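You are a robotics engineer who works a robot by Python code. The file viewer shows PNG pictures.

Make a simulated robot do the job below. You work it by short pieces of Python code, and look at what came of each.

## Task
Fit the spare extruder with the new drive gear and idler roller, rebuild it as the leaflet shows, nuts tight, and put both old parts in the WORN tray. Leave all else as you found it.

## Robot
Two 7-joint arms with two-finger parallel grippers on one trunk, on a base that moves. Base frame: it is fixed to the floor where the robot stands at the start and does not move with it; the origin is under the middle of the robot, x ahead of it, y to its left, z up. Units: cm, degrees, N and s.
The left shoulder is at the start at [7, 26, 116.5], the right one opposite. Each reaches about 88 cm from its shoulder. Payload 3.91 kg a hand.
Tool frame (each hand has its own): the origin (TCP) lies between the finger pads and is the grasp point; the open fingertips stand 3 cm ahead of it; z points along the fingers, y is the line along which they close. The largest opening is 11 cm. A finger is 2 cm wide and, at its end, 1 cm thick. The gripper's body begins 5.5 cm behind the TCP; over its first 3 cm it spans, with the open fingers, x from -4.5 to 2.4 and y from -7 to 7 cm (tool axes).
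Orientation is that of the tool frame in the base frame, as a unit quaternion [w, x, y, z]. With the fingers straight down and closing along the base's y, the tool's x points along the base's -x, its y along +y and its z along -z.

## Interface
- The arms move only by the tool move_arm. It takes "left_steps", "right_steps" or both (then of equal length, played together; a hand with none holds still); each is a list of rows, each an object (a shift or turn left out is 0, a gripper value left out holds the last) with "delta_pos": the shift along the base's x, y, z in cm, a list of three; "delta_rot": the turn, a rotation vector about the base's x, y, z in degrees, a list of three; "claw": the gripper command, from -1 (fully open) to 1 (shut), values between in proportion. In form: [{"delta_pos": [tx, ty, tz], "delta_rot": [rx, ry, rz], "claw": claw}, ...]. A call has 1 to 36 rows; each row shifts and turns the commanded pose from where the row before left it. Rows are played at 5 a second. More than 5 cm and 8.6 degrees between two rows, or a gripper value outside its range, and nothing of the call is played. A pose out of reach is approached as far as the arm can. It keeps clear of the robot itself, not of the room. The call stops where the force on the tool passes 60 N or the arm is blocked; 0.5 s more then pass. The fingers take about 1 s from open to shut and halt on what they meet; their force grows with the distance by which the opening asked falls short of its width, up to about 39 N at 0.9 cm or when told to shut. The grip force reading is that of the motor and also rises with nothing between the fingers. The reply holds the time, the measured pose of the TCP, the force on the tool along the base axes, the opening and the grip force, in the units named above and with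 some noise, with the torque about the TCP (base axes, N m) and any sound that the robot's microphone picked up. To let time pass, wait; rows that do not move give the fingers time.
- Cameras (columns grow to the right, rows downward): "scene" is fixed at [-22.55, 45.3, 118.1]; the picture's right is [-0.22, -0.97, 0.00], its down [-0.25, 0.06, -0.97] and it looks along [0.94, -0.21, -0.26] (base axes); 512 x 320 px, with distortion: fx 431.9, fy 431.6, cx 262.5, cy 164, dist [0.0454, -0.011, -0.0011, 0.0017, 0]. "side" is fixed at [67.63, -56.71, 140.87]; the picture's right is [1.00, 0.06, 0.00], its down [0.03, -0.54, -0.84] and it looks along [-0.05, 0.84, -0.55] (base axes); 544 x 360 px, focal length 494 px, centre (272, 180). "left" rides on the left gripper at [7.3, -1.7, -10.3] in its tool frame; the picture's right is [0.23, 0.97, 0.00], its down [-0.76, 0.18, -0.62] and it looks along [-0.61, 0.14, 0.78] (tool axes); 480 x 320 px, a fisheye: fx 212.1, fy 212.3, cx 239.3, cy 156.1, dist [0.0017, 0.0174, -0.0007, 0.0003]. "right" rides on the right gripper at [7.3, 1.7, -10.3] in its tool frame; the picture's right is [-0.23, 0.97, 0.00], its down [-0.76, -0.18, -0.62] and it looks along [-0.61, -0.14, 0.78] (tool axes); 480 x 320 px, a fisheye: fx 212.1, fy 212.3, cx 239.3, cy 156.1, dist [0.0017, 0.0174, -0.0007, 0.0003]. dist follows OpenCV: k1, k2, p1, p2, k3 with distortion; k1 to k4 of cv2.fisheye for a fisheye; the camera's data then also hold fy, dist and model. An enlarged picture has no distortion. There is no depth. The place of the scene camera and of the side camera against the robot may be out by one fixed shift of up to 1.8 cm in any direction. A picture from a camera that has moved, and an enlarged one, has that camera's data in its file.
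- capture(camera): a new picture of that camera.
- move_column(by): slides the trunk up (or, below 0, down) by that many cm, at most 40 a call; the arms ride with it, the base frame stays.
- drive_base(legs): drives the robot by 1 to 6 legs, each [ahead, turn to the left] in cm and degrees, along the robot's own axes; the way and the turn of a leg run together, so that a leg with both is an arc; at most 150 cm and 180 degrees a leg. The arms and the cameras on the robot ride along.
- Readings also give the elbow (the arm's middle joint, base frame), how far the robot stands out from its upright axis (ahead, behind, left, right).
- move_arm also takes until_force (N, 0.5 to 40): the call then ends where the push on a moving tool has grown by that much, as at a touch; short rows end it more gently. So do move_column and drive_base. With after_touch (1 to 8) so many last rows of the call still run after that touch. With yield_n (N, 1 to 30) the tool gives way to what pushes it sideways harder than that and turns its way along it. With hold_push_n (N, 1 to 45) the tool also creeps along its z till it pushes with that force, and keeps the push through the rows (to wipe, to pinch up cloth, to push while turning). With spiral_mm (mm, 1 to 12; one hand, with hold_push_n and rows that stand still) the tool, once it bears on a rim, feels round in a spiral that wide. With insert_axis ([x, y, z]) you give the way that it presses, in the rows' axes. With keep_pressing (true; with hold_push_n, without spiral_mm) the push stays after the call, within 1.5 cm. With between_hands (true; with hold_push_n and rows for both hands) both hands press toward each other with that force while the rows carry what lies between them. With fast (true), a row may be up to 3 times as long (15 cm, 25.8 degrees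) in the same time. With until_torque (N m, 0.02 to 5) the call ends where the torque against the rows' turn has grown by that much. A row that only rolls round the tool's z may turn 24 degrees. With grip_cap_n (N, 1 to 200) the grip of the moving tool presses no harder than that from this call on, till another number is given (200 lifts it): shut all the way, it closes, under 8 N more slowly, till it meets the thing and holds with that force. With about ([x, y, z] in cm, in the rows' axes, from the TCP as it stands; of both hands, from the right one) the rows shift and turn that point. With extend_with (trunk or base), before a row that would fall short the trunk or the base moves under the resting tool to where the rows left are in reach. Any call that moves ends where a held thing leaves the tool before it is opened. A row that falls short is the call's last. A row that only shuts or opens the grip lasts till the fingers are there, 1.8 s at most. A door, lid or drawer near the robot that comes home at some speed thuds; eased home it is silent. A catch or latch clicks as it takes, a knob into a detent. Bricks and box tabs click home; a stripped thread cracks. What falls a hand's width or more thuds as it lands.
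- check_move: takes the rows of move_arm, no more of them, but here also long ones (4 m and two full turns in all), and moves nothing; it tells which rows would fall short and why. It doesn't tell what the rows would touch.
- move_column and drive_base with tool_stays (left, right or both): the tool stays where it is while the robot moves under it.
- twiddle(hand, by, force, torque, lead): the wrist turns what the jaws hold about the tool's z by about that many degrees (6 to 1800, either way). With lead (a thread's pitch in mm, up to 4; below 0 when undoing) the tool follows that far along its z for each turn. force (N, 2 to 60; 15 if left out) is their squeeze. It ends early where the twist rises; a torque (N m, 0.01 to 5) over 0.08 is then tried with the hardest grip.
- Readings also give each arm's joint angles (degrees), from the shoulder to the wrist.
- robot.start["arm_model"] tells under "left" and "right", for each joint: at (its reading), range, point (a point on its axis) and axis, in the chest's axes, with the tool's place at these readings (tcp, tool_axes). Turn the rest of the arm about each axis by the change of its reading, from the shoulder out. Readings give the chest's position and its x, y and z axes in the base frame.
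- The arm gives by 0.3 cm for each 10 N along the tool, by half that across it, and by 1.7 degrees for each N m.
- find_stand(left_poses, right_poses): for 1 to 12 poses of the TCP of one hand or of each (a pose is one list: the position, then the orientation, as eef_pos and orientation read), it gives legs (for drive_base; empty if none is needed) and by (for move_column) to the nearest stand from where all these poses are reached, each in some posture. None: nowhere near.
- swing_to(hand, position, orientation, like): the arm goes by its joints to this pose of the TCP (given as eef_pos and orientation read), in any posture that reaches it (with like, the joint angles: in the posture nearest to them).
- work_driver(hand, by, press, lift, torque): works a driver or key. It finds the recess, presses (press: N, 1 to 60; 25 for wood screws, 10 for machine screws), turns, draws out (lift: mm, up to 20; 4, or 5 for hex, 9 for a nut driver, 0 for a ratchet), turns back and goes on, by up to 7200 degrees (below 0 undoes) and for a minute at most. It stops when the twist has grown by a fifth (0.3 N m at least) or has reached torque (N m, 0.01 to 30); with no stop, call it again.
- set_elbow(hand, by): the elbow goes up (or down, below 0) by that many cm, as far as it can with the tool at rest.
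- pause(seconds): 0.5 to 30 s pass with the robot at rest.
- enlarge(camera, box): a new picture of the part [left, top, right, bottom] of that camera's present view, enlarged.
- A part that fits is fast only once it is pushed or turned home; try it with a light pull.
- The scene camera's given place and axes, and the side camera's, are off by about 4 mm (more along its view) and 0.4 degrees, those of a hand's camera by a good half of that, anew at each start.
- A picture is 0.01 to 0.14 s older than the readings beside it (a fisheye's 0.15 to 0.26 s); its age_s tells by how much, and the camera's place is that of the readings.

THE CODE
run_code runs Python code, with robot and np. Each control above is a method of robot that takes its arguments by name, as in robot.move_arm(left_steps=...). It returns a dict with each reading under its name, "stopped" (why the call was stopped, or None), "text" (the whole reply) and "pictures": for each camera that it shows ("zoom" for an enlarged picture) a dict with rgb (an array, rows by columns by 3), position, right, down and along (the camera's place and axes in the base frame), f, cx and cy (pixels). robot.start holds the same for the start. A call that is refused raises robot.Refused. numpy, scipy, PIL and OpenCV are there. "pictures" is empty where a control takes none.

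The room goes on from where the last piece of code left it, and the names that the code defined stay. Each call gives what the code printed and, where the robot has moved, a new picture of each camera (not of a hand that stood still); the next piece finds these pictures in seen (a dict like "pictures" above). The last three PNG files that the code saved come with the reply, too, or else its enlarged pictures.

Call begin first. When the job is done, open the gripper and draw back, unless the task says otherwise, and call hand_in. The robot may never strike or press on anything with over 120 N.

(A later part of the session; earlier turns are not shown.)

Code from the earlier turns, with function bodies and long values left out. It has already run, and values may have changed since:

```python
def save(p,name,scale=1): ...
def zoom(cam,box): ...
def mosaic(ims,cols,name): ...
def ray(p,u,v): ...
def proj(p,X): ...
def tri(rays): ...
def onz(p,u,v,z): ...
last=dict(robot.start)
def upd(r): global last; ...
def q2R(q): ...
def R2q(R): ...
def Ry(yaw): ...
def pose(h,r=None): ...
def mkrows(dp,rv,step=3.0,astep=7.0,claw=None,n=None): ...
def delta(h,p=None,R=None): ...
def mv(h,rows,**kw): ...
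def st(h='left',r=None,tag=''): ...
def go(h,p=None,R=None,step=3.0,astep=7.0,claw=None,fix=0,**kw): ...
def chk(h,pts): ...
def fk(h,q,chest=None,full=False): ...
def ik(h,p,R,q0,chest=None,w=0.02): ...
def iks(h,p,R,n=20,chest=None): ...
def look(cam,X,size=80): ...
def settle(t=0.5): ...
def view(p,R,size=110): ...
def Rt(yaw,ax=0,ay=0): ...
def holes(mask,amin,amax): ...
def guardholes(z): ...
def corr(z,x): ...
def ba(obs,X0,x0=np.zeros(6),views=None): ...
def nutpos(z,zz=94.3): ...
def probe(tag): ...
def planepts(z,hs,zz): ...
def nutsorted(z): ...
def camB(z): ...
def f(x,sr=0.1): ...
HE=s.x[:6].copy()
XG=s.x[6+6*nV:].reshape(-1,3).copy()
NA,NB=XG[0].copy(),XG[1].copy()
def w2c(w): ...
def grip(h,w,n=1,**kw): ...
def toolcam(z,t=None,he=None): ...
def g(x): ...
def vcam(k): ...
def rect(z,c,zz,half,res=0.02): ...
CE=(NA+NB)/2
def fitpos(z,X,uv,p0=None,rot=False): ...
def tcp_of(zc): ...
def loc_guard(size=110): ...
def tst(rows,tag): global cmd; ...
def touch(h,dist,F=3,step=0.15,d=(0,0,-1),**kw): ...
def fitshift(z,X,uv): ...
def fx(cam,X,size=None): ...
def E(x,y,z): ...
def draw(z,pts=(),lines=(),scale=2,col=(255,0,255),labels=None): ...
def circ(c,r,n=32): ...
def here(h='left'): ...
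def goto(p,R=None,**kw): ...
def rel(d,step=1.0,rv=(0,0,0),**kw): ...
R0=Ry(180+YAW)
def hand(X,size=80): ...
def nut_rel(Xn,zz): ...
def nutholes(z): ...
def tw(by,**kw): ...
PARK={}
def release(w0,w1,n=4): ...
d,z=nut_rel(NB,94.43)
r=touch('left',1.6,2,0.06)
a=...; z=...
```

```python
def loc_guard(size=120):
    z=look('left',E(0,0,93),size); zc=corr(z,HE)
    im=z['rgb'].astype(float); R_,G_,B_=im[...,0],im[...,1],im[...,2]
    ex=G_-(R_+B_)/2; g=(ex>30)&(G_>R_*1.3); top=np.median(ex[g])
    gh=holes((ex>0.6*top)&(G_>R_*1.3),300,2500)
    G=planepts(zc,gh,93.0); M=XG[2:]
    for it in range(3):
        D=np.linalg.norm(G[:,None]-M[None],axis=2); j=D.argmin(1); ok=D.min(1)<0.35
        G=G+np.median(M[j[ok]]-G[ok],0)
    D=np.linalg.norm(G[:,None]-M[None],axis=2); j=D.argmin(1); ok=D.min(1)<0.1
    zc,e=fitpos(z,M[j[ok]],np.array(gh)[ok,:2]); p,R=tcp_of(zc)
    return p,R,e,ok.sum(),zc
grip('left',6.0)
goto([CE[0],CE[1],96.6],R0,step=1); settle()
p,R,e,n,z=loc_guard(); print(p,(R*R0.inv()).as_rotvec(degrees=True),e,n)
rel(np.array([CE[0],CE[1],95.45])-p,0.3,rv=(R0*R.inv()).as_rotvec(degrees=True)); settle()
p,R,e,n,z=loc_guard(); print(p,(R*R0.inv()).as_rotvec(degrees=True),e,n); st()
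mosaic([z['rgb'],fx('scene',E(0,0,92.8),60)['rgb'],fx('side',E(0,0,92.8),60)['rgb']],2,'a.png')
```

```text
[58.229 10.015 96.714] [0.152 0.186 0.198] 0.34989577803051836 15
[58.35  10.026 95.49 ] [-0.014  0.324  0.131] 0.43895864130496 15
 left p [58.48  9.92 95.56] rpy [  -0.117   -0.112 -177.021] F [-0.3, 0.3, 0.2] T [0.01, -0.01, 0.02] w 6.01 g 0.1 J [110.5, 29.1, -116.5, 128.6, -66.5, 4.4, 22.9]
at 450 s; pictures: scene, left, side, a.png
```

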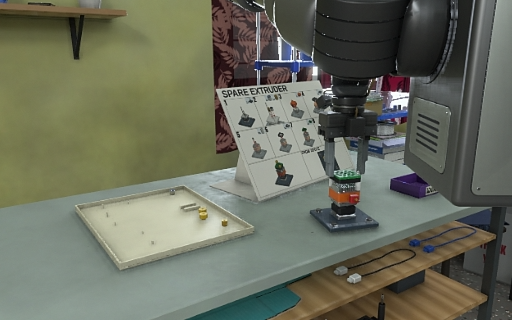

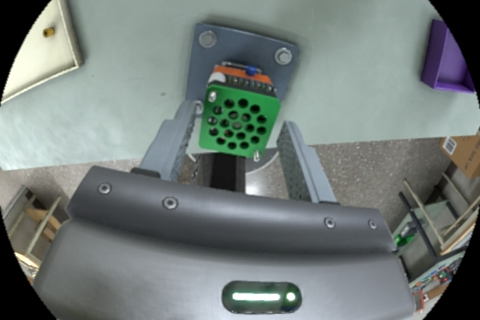

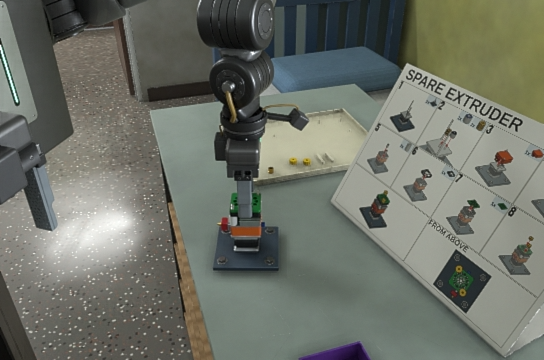

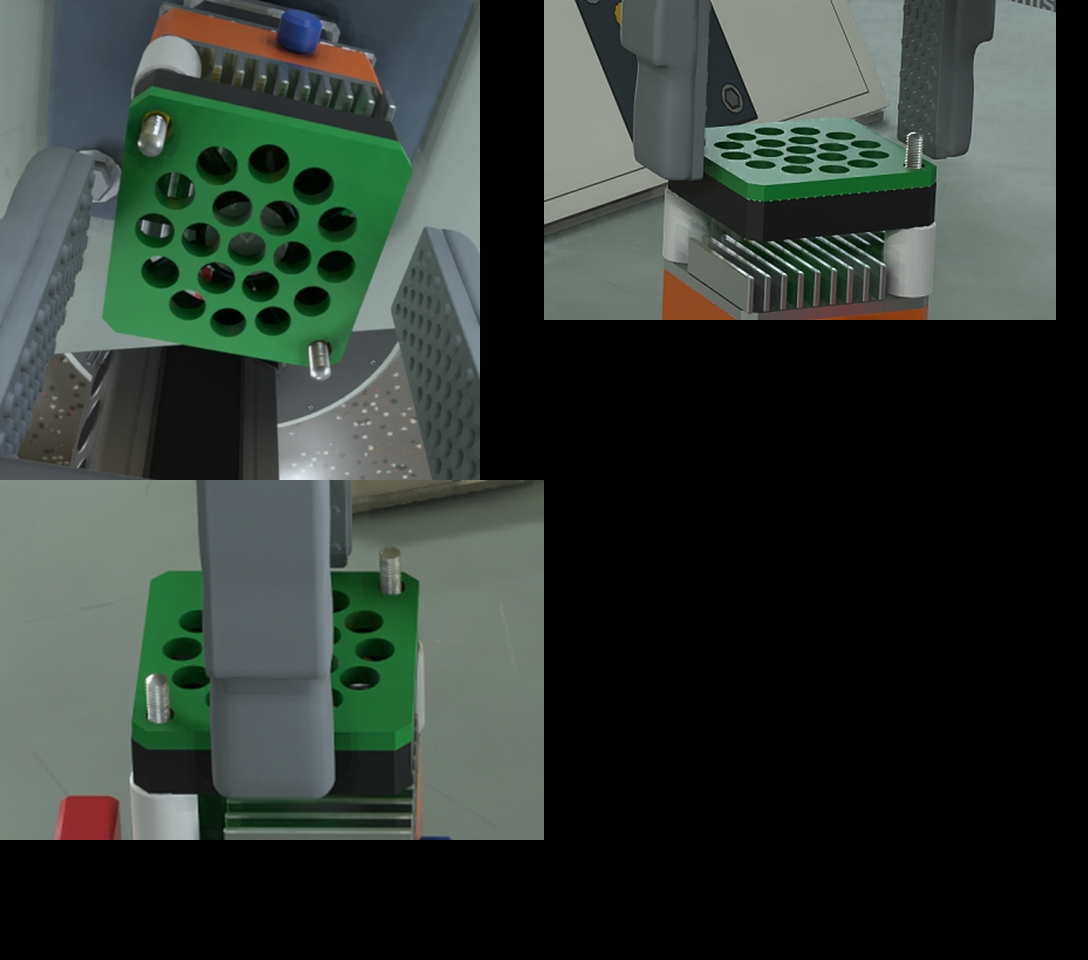

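```python
rel([-0.1,0.06,-0.08]); settle()
p,R,e,n,z=loc_guard(); print(p,(R*R0.inv()).as_rotvec(degrees=True),e,n)
grip('left',5.4)
r=mv('left',[{'claw':1},{},{}],grip_cap_n=25); st()
a0=fx('scene',E(0,0,92.8),60)
rel([0,0,0.3],0.1); settle(); st()
a=fx('scene',E(0,0,92.8),60); b=fx('side',E(0,0,92.8),60); z=hand(E(0,0,93.3),120)
mosaic([a0['rgb'],a['rgb'],b['rgb'],z['rgb']],2,'a.png')
```

```text
[58.291 10.14  95.485] [0.103 0.268 0.135] 0.43114697134920715 15
 left p [58.41 10.24 95.56] rpy [   0.123    0.341 -177.021] F [-0.1, 0.2, -0.2] T [0.03, 0.0, 0.01] w 4.89 g 23.0 J [110.5, 29.3, -116.5, 129.2, -66.6, 3.7, 23.2]
 left p [58.21 10.03 95.71] rpy [   0.123    0.341 -177.021] F [-0.2, 0.0, -0.7] T [-0.02, 0.01, -0.01] w 4.89 g 22.8 J [110.9, 29.4, -116.3, 129.4, -66.7, 4.1, 23.5]
at 454 s; pictures: scene, left, side, a.png
```

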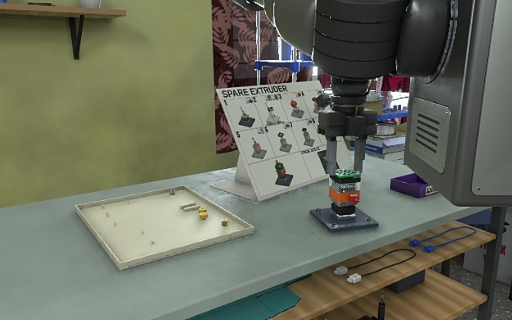

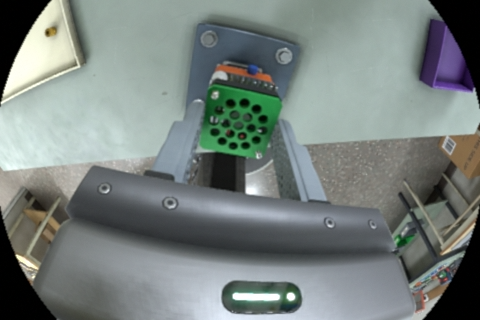

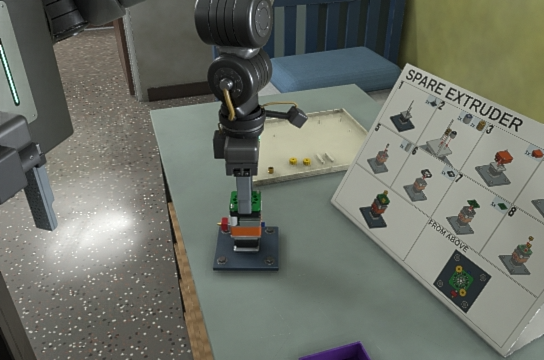

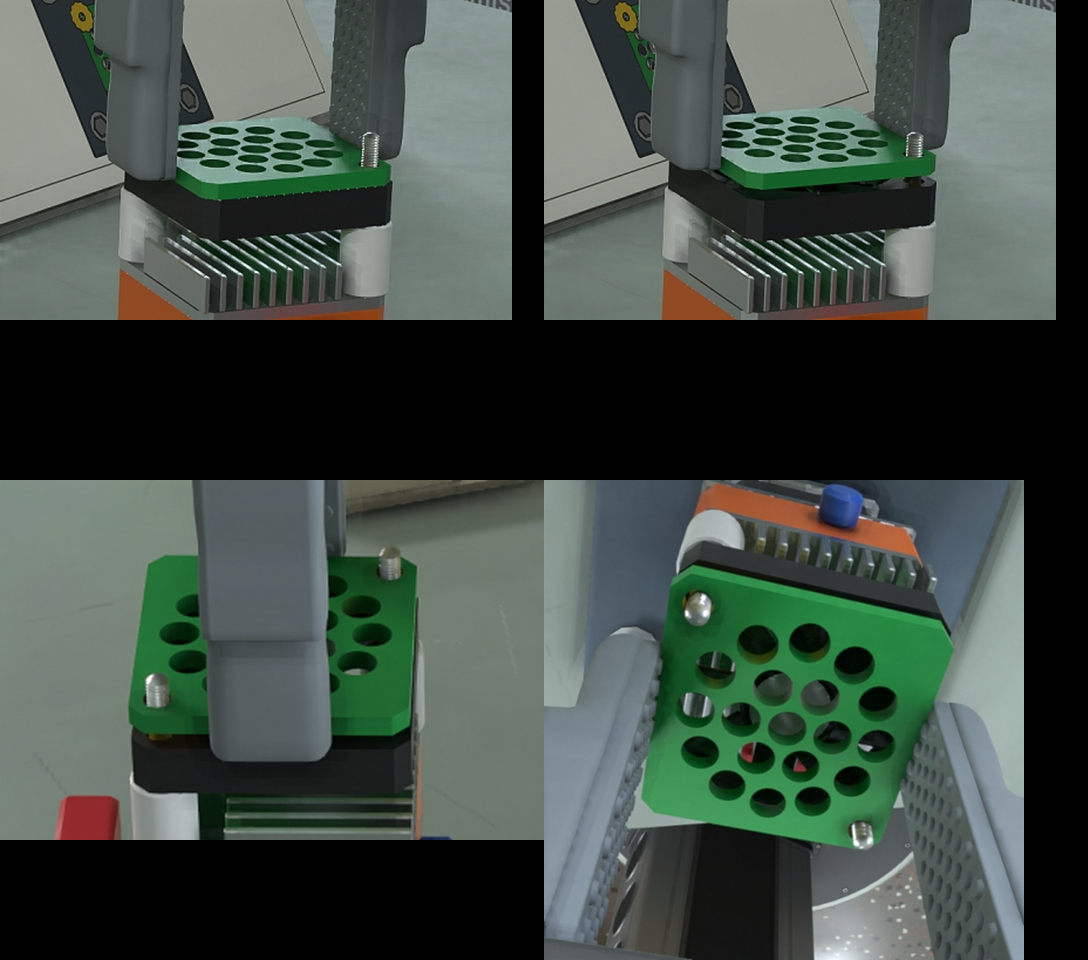

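```python
r=touch('left',1.5,5,0.15,d=(0,0,1)); print(r['stopped']); settle(); st()
REF={}
REF['guard']=dict(p=here().copy(),hand=hand(E(0,0,94.6),120),scene=fx('scene',E(0,0,93.5),60),side=fx('side',E(0,0,93.5),60))
mosaic([REF['guard'][k]['rgb'] for k in('hand','scene','side')],2,'a.png')
def park(name,xy,ztouch,w0,w1,zhi=99,R=None):
    R=R or R0
    p=here(); goto([p[0],p[1],zhi],R,step=1.5); goto([xy[0],xy[1],zhi],R,step=2); goto([xy[0],xy[1],ztouch+3],R,step=2); goto([xy[0],xy[1],ztouch+0.7],R,step=1); settle()
    r=touch('left',1.3,2,0.05); settle(); st(tag=str(r['stopped'])[:20])
    if not r['stopped']: print('no touch'); return False
    PARK[name]=here().copy(); return True
if not r['stopped']:
    ok=park('guard',(53,23.5),85.05,4.9,6.2)
    z=hand(PARK['guard']-[0,0,2.5],120); a=fx('scene',PARK['guard']-[0,0,2.5],60); mosaic([z['rgb'],a['rgb']],2,'b.png')
```

```text
None
 left p [58.35 10.1  97.23] rpy [   0.123    0.341 -177.021] F [-0.6, -0.5, -0.8] T [-0.01, 0.02, 0.02] w 4.89 g 22.8 J [112.7, 29.8, -115.3, 129.8, -67.3, 6.4, 23.7]
stopped in row 14 (l left p [52.91 23.56 85.08] rpy [   0.117    0.112 -177.136] F [0.3, -0.6, 1.2] T [0.03, 0.0, -0.04] w 4.89 g 22.0 J [95.2, 50.5, -125.6, 137.3, -64.9, -20.2, 7.9]
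at 467 s; pictures: scene, left, side, a.png, b.png
```

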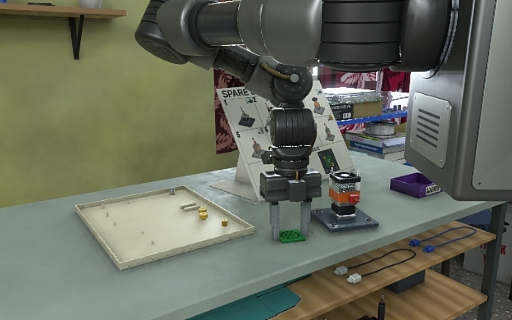

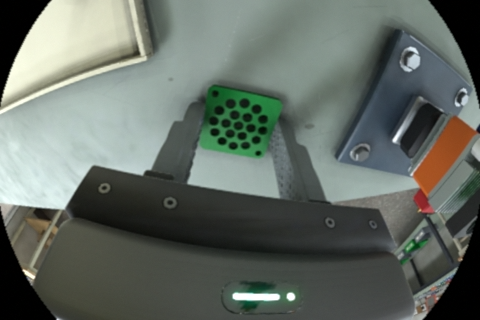

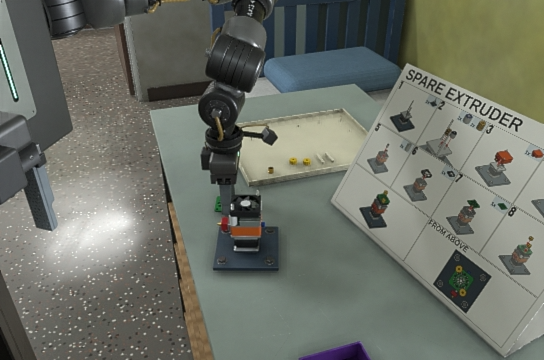

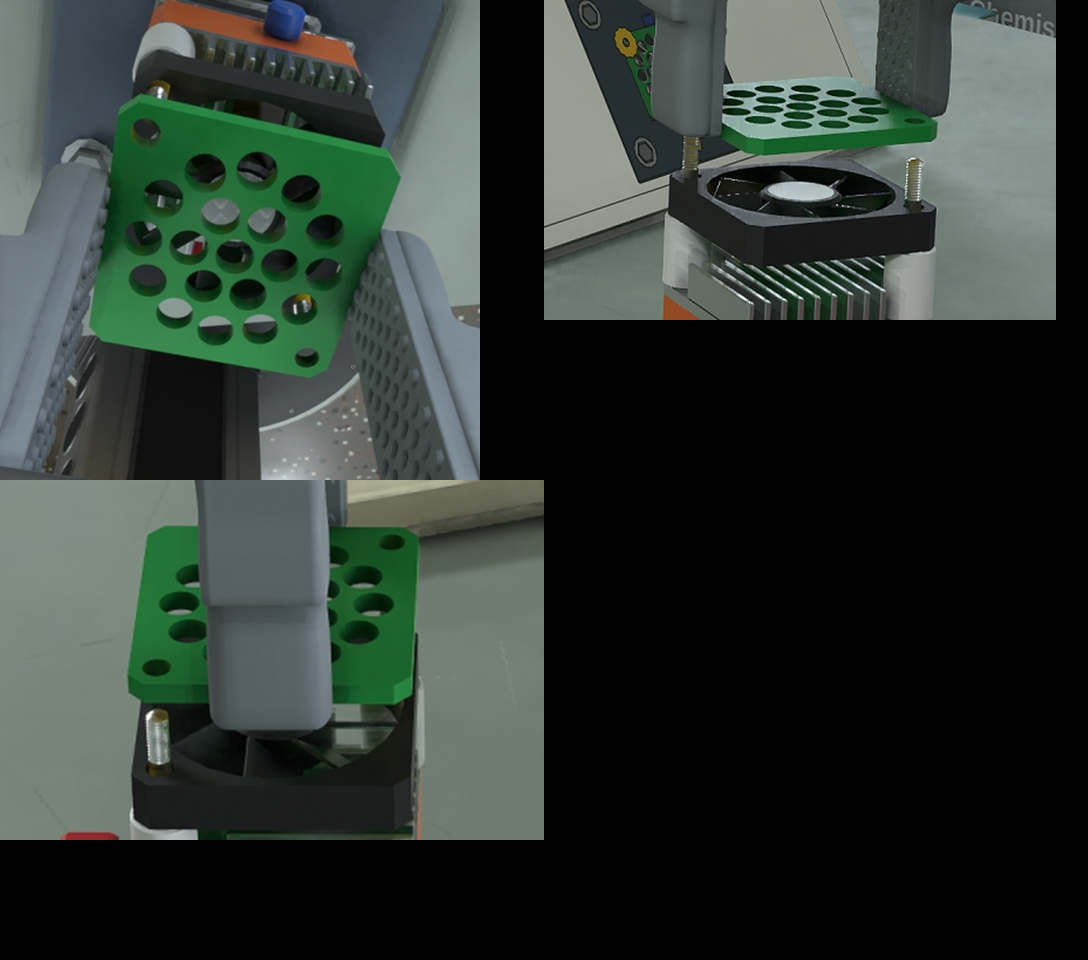

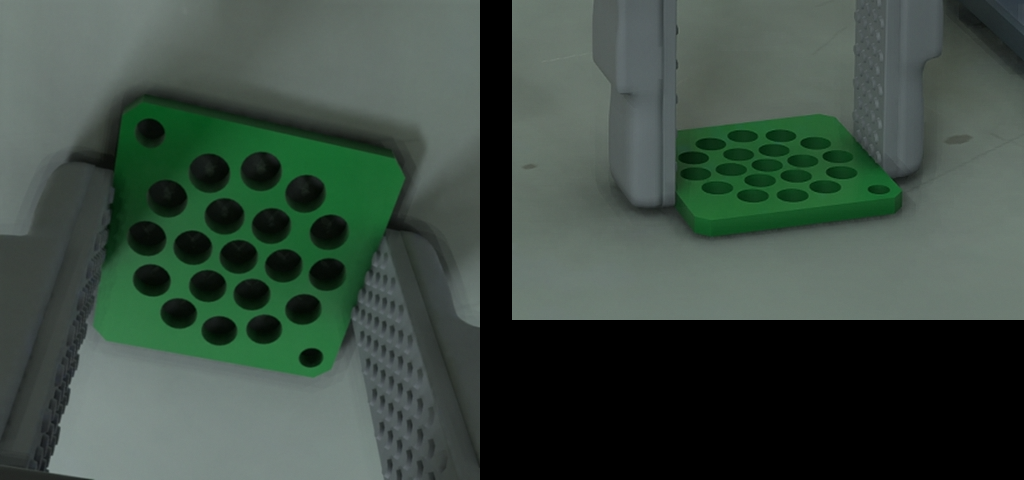

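```python
def here2():
    c=corr(robot.capture(camera='left')['pictures']['left'],HE); p,R=tcp_of(c)
    return (p+here())/2,R
def approach(p,R=None,h=1.2,step=0.4):
    R=R or R0
    goto(np.array(p)+[0,0,h],R,step=1.5); settle(); q,Rq=here2()
    rel(np.array(p)-q,step,rv=(R*Rq.inv()).as_rotvec(degrees=True)); settle(); q,Rq=here2(); print('err',q-p,(Rq*R.inv()).as_rotvec(degrees=True)); return q
def leave(w0,w1,zhi=99.5):
    release(w0,w1); rel([0,0,1.5],0.5); p=here(); goto([p[0],p[1],zhi],step=2.5)
leave(4.9,6.2)
goto([CE[0],CE[1],99.5],R0); approach([CE[0],CE[1],94.45],h=2.2)
zf=hand(E(0,0,92.6),120); REF['fan0']=zf
grip('left',5.4); r=mv('left',[{'claw':1},{},{}],grip_cap_n=25); st()
r=touch('left',0.5,5,0.1,d=(0,0,1)); print(r['stopped']); settle(); st()
mosaic([zf['rgb'],fx('scene',E(0,0,92.3),60)['rgb'],fx('side',E(0,0,92.3),60)['rgb']],2,'a.png')
```

```text
err [ 0.088  0.105 -0.034] [-0.007  0.329  0.108]
 left p [58.21 10.12 94.36] rpy [   0.106   -0.346 -177.136] F [0.5, -0.1, 0.5] T [-0.02, 0.01, 0.01] w 4.9 g 23.4 J [111.6, 27.3, -123.3, 128.2, -60.3, 1.9, 22.4]
None
 left p [58.18 10.12 94.85] rpy [   0.106   -0.346 -177.136] F [0.3, -0.3, -1.1] T [0.03, 0.01, 0.0] w 4.9 g 22.8 J [112.2, 27.5, -123.0, 128.5, -60.5, 2.6, 22.5]
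at 481 s; pictures: scene, left, side, a.png
```

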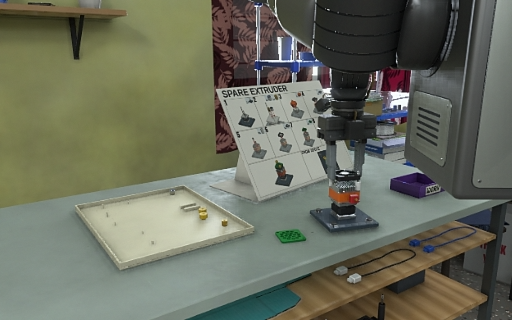

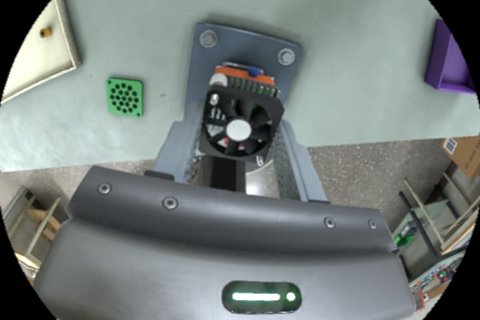

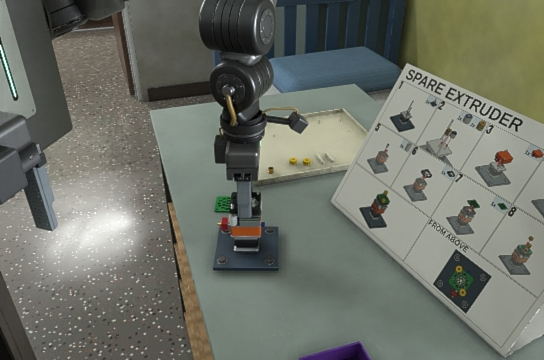

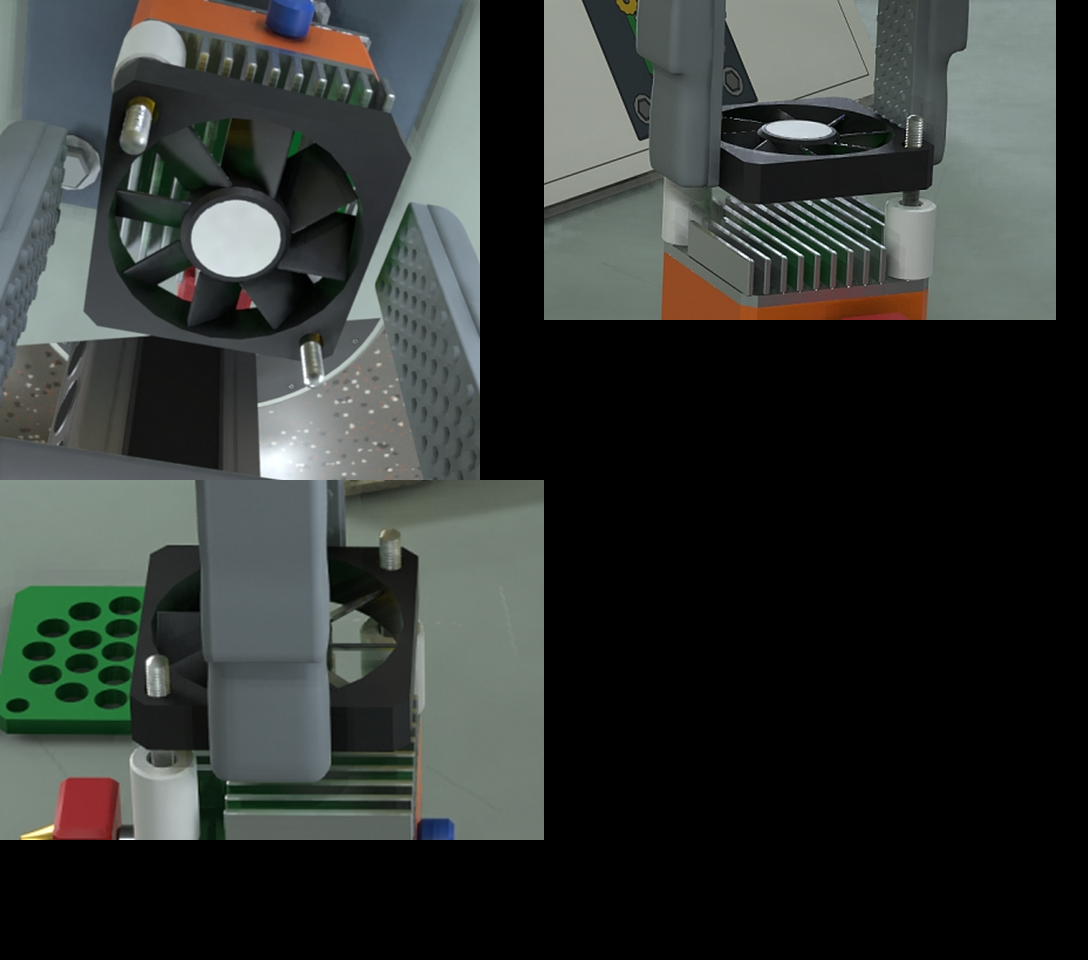

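```python
r=touch('left',2.3,5,0.15,d=(0,0,1)); print(r['stopped']); settle(); st()
REF['fan']=dict(p=here2()[0],hand=hand(E(0,0,95),120),scene=fx('scene',E(0,0,93.5),60),side=fx('side',E(0,0,93.5),60))
if not r['stopped']:
    if park('fan',(61.5,24),85.0,4.9,6.2):
        leave(4.9,6.2); goto([CE[0],CE[1],99.5],R0); settle()
        z=hand(E(0,0,91),110); REF['sp0']=z
        a=fx('scene',E(0,0,91.5),60); b=fx('side',E(0,0,91.5),70)
        mosaic([z['rgb'],rect(z,CE,89.9,3.4,.014),a['rgb'],b['rgb']],2,'a.png')
```

```text
None
 left p [58.36 10.14 97.08] rpy [   0.106   -0.346 -177.251] F [0.4, 0.4, -0.5] T [0.01, -0.04, 0.02] w 4.9 g 22.8 J [115.1, 28.0, -121.5, 129.3, -61.5, 5.9, 23.2]
stopped in row 14 (l left p [61.48 24.   85.06] rpy [  -0.008   -0.344 -177.25 ] F [0.1, 0.4, 0.0] T [-0.04, 0.0, 0.01] w 4.9 g 22.8 J [96.4, 50.7, -123.1, 119.8, -63.3, -9.7, -7.8]
at 501 s; pictures: scene, left, side, a.png
```

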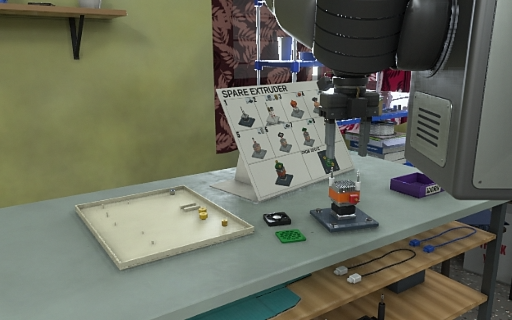

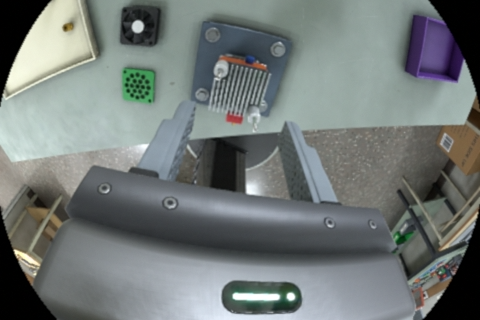

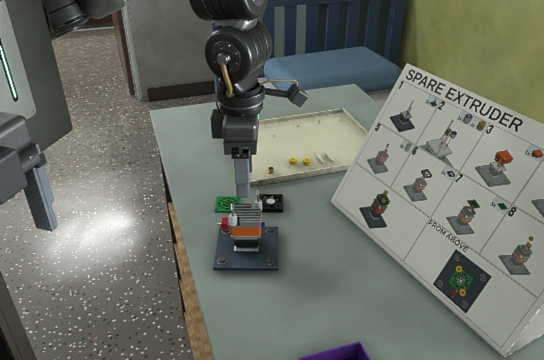

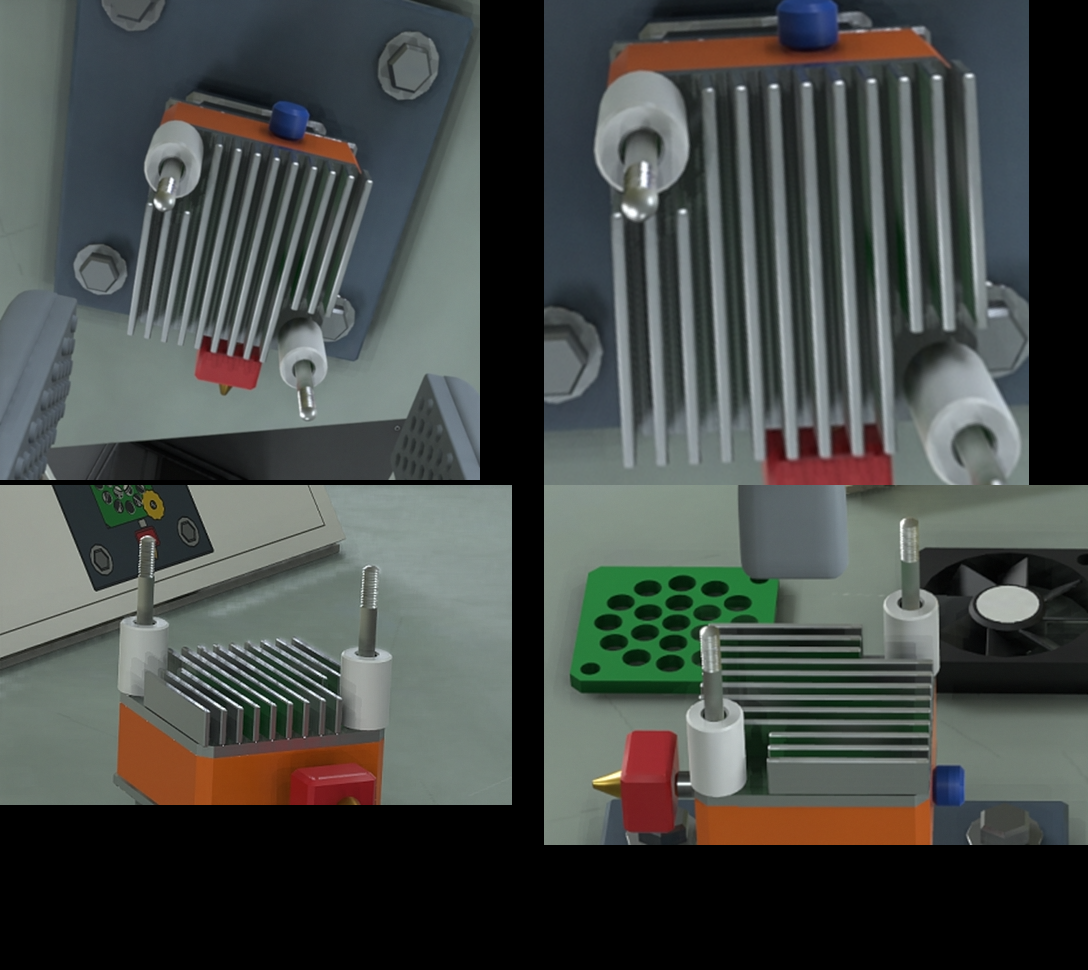

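```python
SA=E(-2,-2,93.95); SB=E(2,2,93.95); print(SA,SB)
for p in [(68,45.5),(71.5,48)]:
    chk('left',[([p[0],p[1],97],R0),([p[0],p[1],86],R0)])
grip('left',2.4)
goto([SA[0],SA[1],99],R0); approach([SA[0],SA[1],93.75],h=1.5)
z=hand([SA[0],SA[1],91.6],80)
r=mv('left',[{'claw':1},{},{}],grip_cap_n=15); st()
z2=hand([SA[0],SA[1],91.6],80)
r=touch('left',0.6,5,0.1,d=(0,0,1)); print(r['stopped']); settle(); st()
mosaic([z['rgb'],z2['rgb'],fx('scene',[SA[0],SA[1],91.6],60)['rgb'],fx('side',[SA[0],SA[1],91.6],60)['rgb']],2,'a.png')
```

```text
[56.343  8.021 93.95 ] [60.14  12.215 93.95 ]
every row is in reach
every row is in reach
err [ 0.133 -0.056 -0.104] [ 0.012 -0.138  0.093]
 left p [56.25  7.98 93.85] rpy [   0.117    0.112 -177.136] F [-0.1, -0.7, -0.1] T [0.0, -0.01, -0.03] w 1.12 g 12.2 J [106.1, 24.6, -116.5, 129.8, -65.7, -1.0, 28.3]
None
 left p [56.28  7.99 94.17] rpy [   0.003    0.115 -177.136] F [-0.5, 0.1, -0.3] T [0.03, 0.0, 0.0] w 1.12 g 12.6 J [106.7, 24.7, -116.2, 130.0, -65.9, -0.3, 28.3]
at 512 s; pictures: scene, left, side, a.png
```

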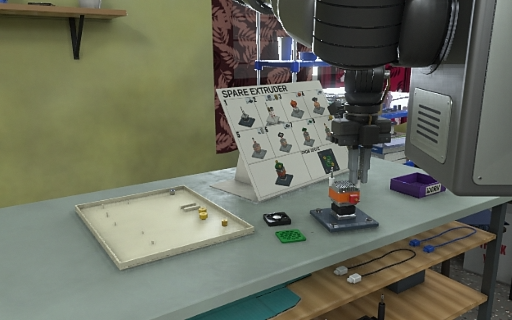

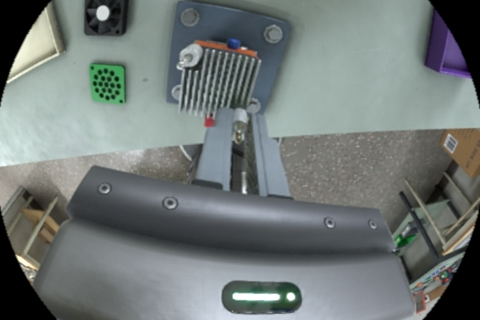

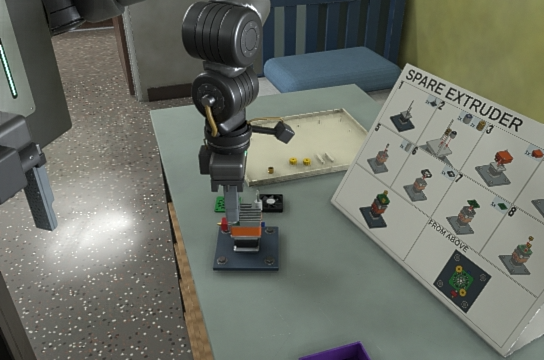

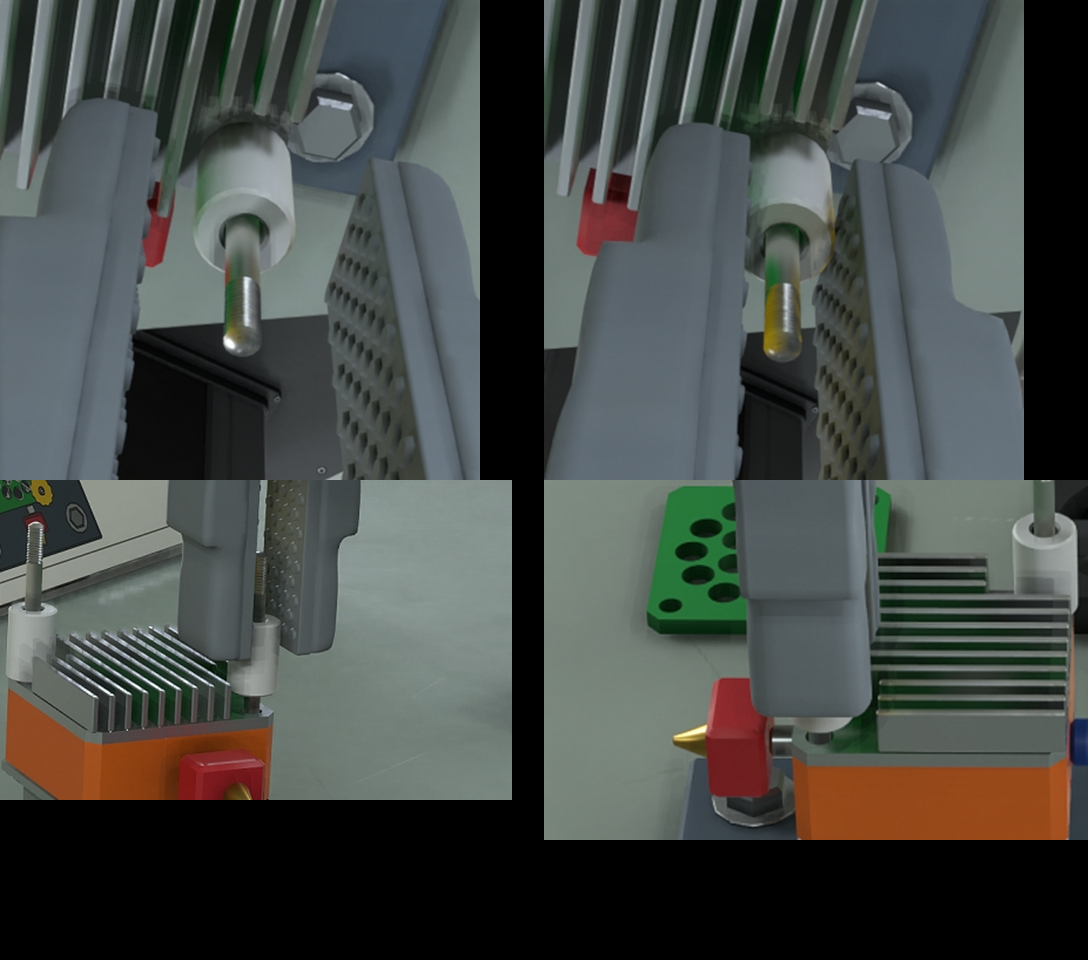

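```python
r=touch('left',4.2,4,0.2,d=(0,0,1)); print(r['stopped']); settle(); st()
REF['spA']=dict(p=here2()[0],hand=hand(SA+[0,0,1.5],80),scene=fx('scene',SA,60),side=fx('side',SA,60))
if not r['stopped']:
    rel([0,0,1.5]); goto([66,30,99.5],R0,step=2)
    ok=park('spA',(68,45.5),86.5,1.1,2.4,zhi=97)
    X=PARK['spA']-[0,0,3]
    mosaic([REF['spA']['hand']['rgb'],hand(X,80)['rgb'],fx('scene',X,40)['rgb'],fx('side',X,50)['rgb']],2,'a.png')
```

```text
None
 left p [56.24  8.06 98.62] rpy [   0.117    0.112 -177.136] F [0.2, 0.0, -0.3] T [-0.02, -0.01, 0.01] w 1.12 g 12.6 J [112.1, 25.9, -113.1, 131.8, -67.4, 6.2, 29.8]
stopped in row 14 (l left p [67.94 45.47 86.54] rpy [   0.346    0.106 -177.135] F [-0.1, 0.1, 1.5] T [-0.02, 0.0, -0.03] w 1.12 g 12.0 J [101.3, 72.2, -122.8, 93.2, -67.7, 2.4, -53.0]
at 532 s; pictures: scene, left, side, a.png
```

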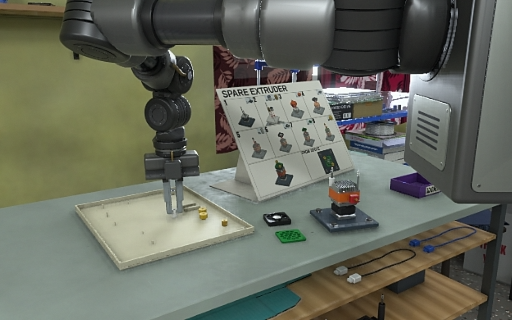

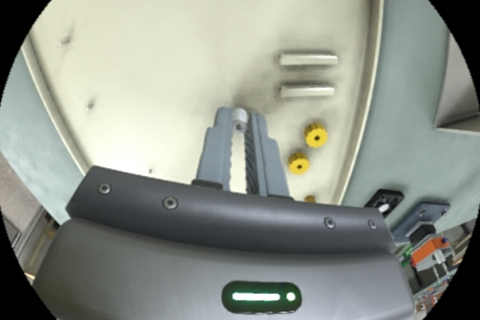

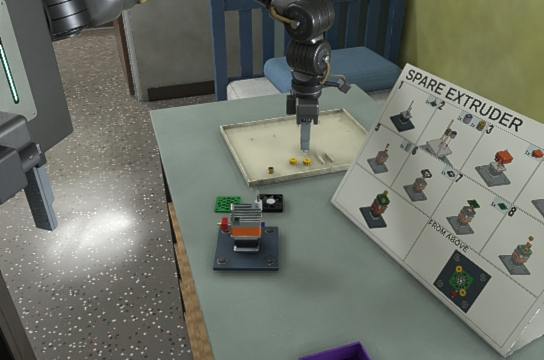

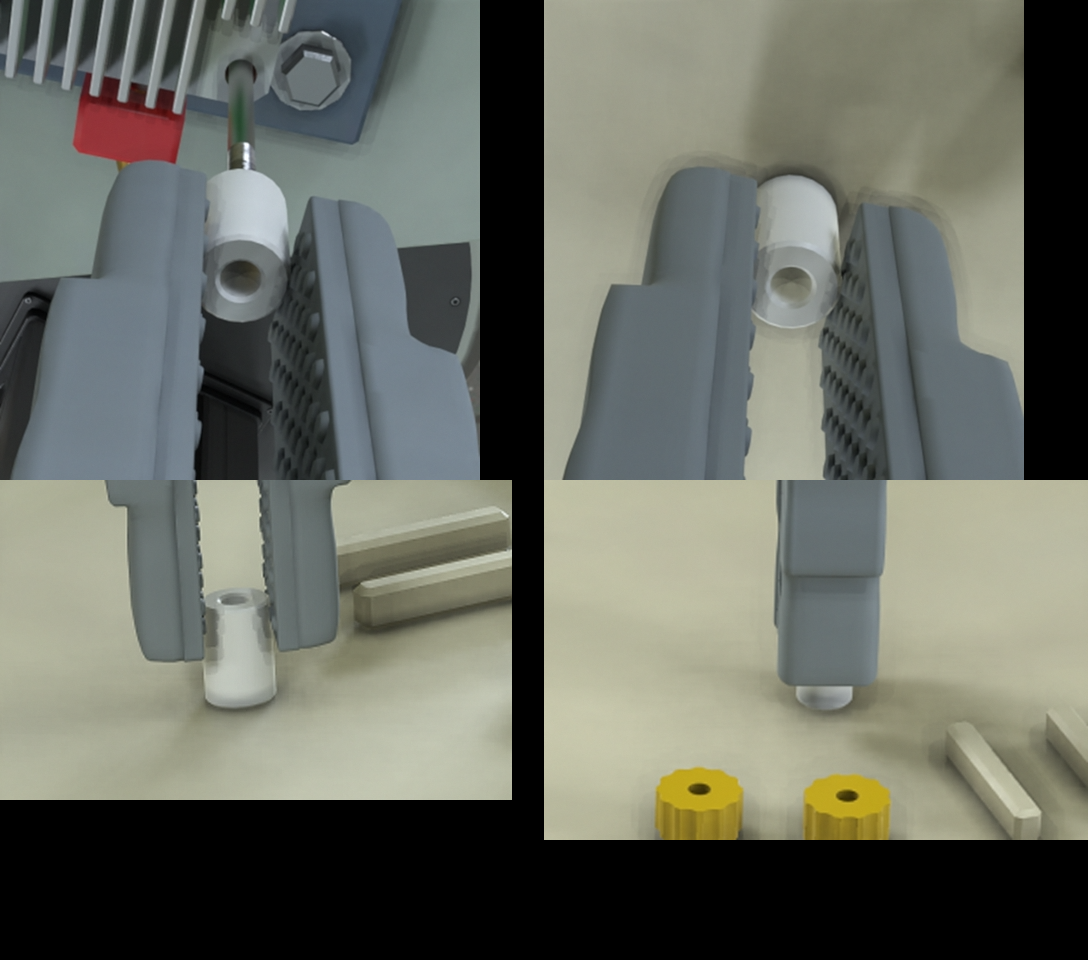

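```python
leave(1.15,2.4,zhi=96); a=fx('scene',PARK['spA']-[0,0,3],50)
goto([65,28,99.5],R0); goto([SB[0],SB[1],99.5],R0); approach([SB[0],SB[1],93.75],h=1.5)
z=hand([SB[0],SB[1],91.6],80)
r=mv('left',[{'claw':1},{},{}],grip_cap_n=15); st()
if 1.0<last['left_width']<1.25:
    r=touch('left',4.8,4,0.15,d=(0,0,1)); print(r['stopped']); settle(); st()
    REF['spB']=dict(p=here2()[0],hand=hand(SB+[0,0,1.5],80),scene=fx('scene',SB,60),side=fx('side',SB,60))
    if not r['stopped']:
        rel([0,0,1.5]); goto([67,30,99.5],R0,step=2)
        ok=park('spB',(71.7,48.3),86.5,1.1,2.4,zhi=97)
        X=PARK['spB']-[0,0,3]
        mosaic([REF['spB']['hand']['rgb'],hand(X,80)['rgb'],fx('scene',X,50)['rgb'],a['rgb']],2,'a.png')
```

```text
err [-0.022  0.165  0.068] [ 0.276 -0.118  0.007]
 left p [60.06 12.23 93.86] rpy [   0.       0.    -177.136] F [-0.5, -1.9, -0.3] T [-0.04, -0.01, 0.04] w 1.1 g 17.8 J [107.8, 32.9, -118.6, 126.2, -66.3, 1.3, 16.3]
None
 left p [60.1  12.17 98.63] rpy [  -0.115    0.003 -177.136] F [-0.1, -0.1, -1.0] T [0.0, 0.03, -0.02] w 1.1 g 17.6 J [113.7, 33.7, -115.5, 127.8, -68.9, 8.2, 17.8]
stopped in row 19 (l left p [71.48 48.17 86.62] rpy [  -0.003   -0.115 -177.136] F [0.5, -0.8, 1.6] T [-0.02, 0.01, -0.02] w 1.1 g 17.2 J [102.2, 68.1, -126.6, 81.2, -65.6, 8.2, -60.0]
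at 565 s; pictures: scene, left, side, a.png
```

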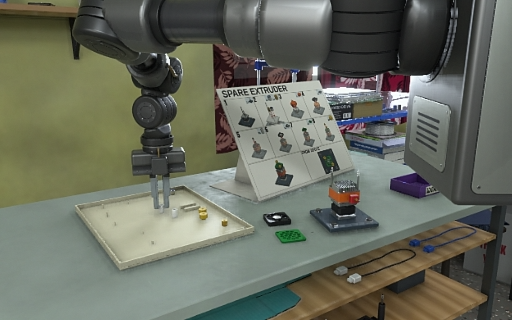

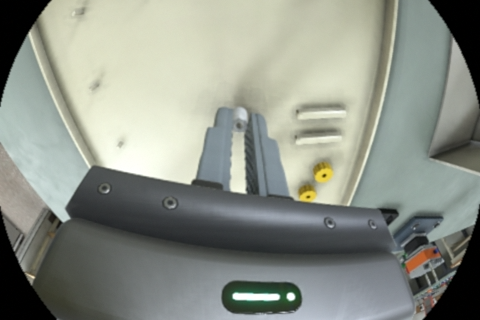

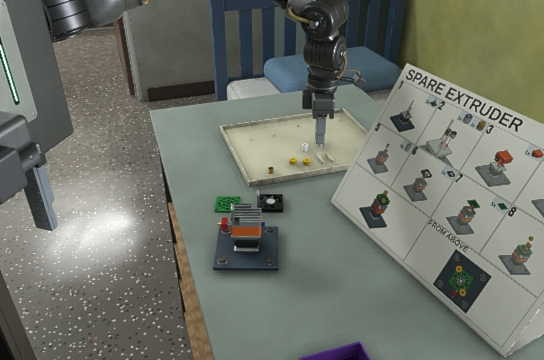

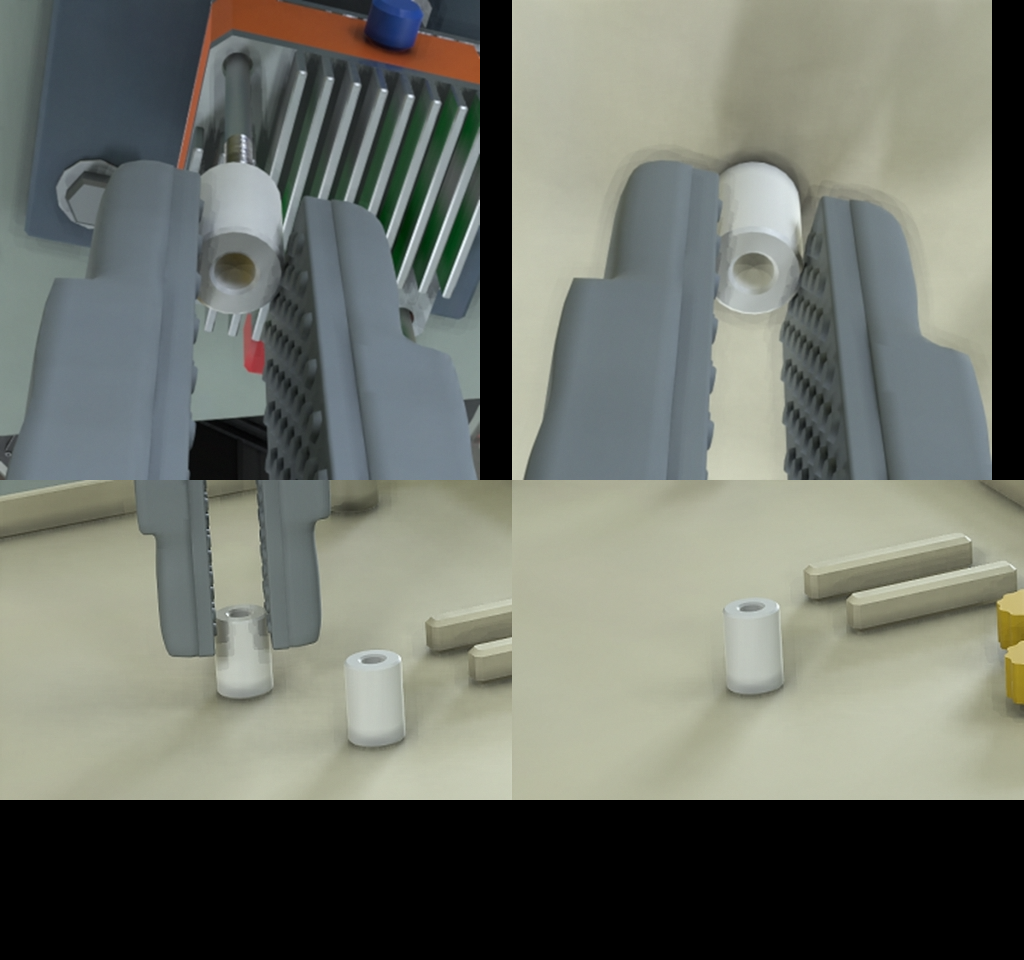

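```python
leave(1.15,2.4,zhi=94); grip('left',6.2); settle()
zi=hand([82,46,83.5],60); zg=hand([60.6,35.5,83.5],40)
goto([66,30,99.5],R0); goto([CE[0],CE[1],99.5],R0); settle(); REF['hs0']=hand(E(0,0,91),110)
approach([CE[0],CE[1],92.5],h=2.5)
z=hand(E(0,0,90.5),130)
mosaic([zi['rgb'],zg['rgb'],REF['hs0']['rgb'],z['rgb'],fx('scene',E(0,0,90.3),60)['rgb'],fx('side',E(0,0,90.3),60)['rgb']],2,'a.png')
```

```text
err [-0.132  0.019 -0.08 ] [-0.292 -0.    -0.138]
at 578 s; pictures: scene, left, side, a.png
```

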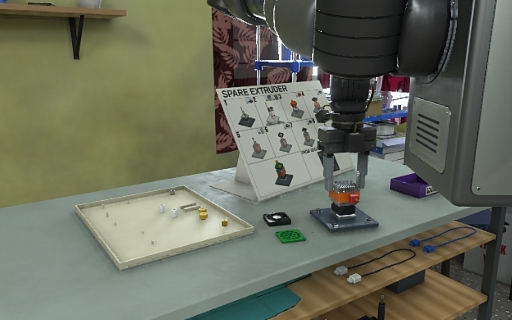

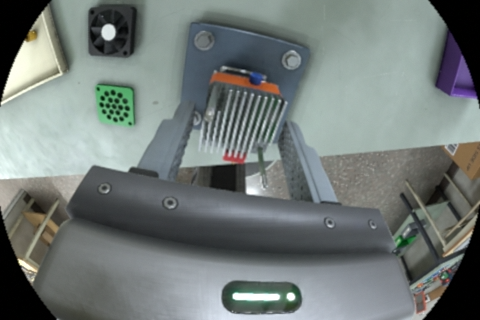

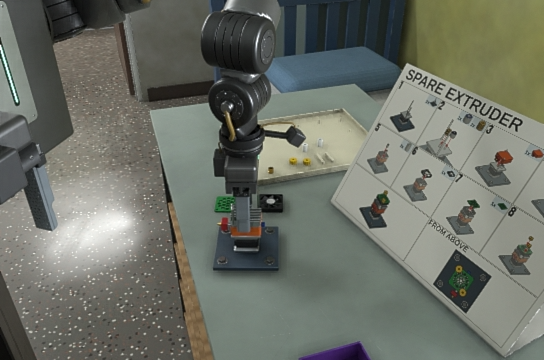

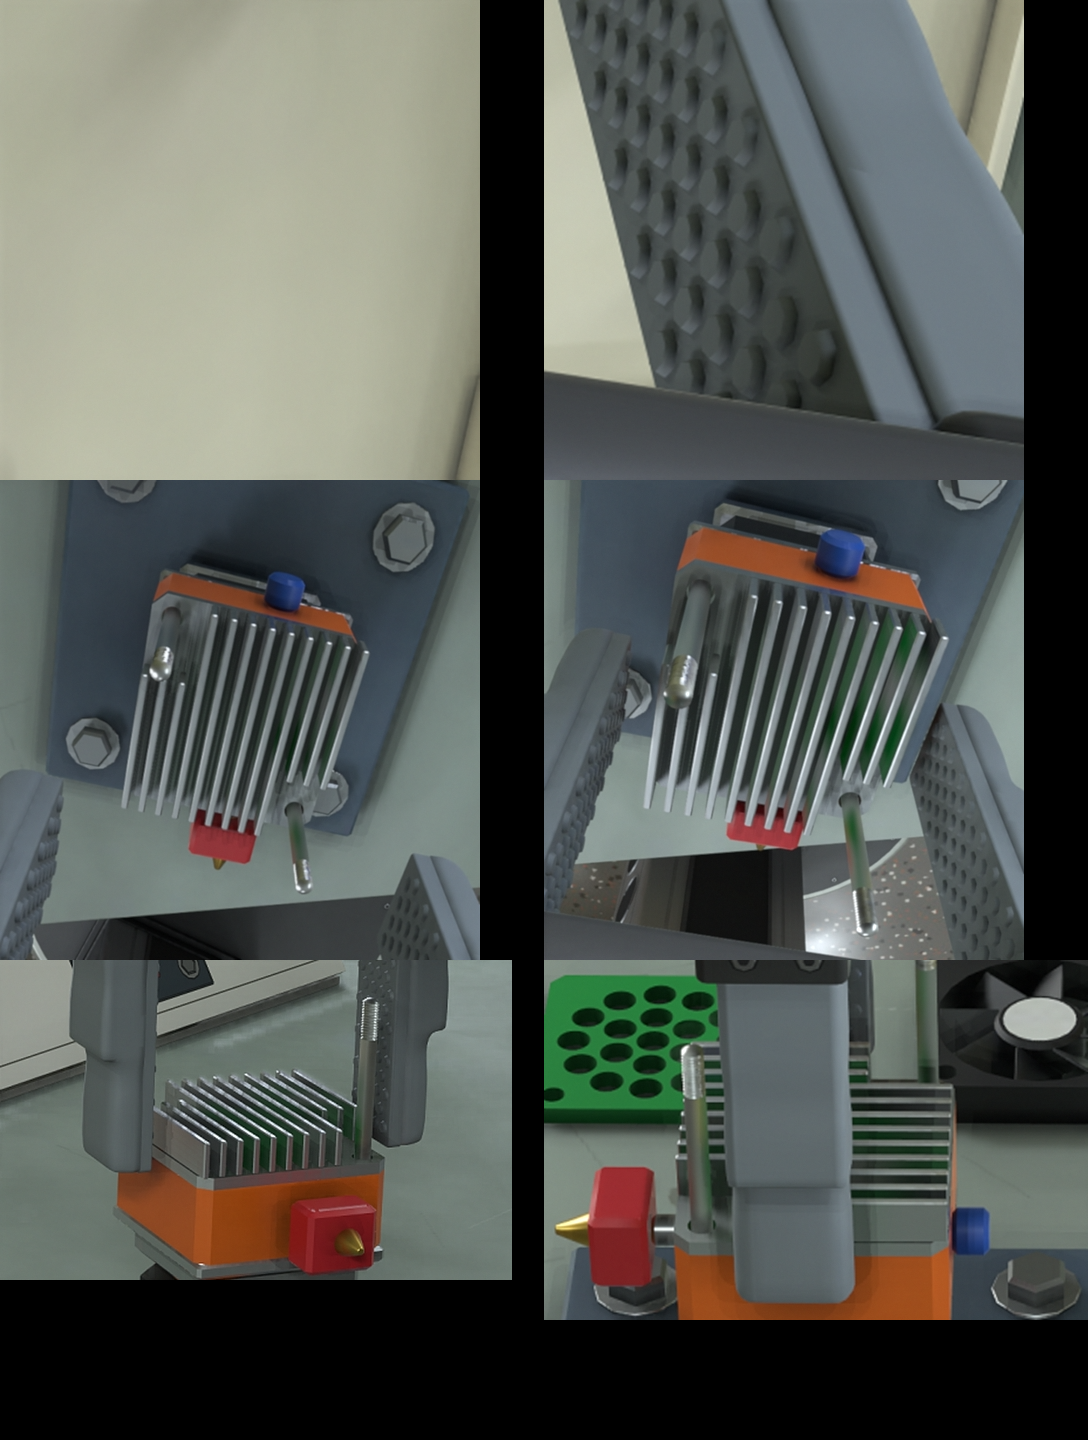

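```python
rel([0.1,0,0.04]); grip('left',5.4); r=mv('left',[{'claw':1},{},{}],grip_cap_n=25); st()
r=touch('left',0.5,5,0.1,d=(0,0,1)); print(r['stopped']); settle(); st()
mosaic([hand(E(0,0,90.8),130)['rgb'],fx('scene',E(0,0,90.3),60)['rgb'],fx('side',E(0,0,90.3),60)['rgb']],2,'a.png')
```

```text
left p [58.18 10.02 92.38] rpy [   0.229   -0.005 -177.25 ] F [-1.1, -0.1, 0.2] T [0.0, 0.0, -0.02] w 4.92 g 22.8 J [105.9, 29.2, -117.2, 127.9, -66.2, -0.5, 21.8]
None
 left p [58.26  9.99 93.23] rpy [   0.229   -0.005 -177.25 ] F [-0.8, 0.8, -0.7] T [0.0, 0.01, 0.01] w 4.92 g 22.7 J [106.6, 29.4, -116.8, 128.2, -66.4, 0.3, 22.0]
at 582 s; pictures: scene, left, side, a.png
```

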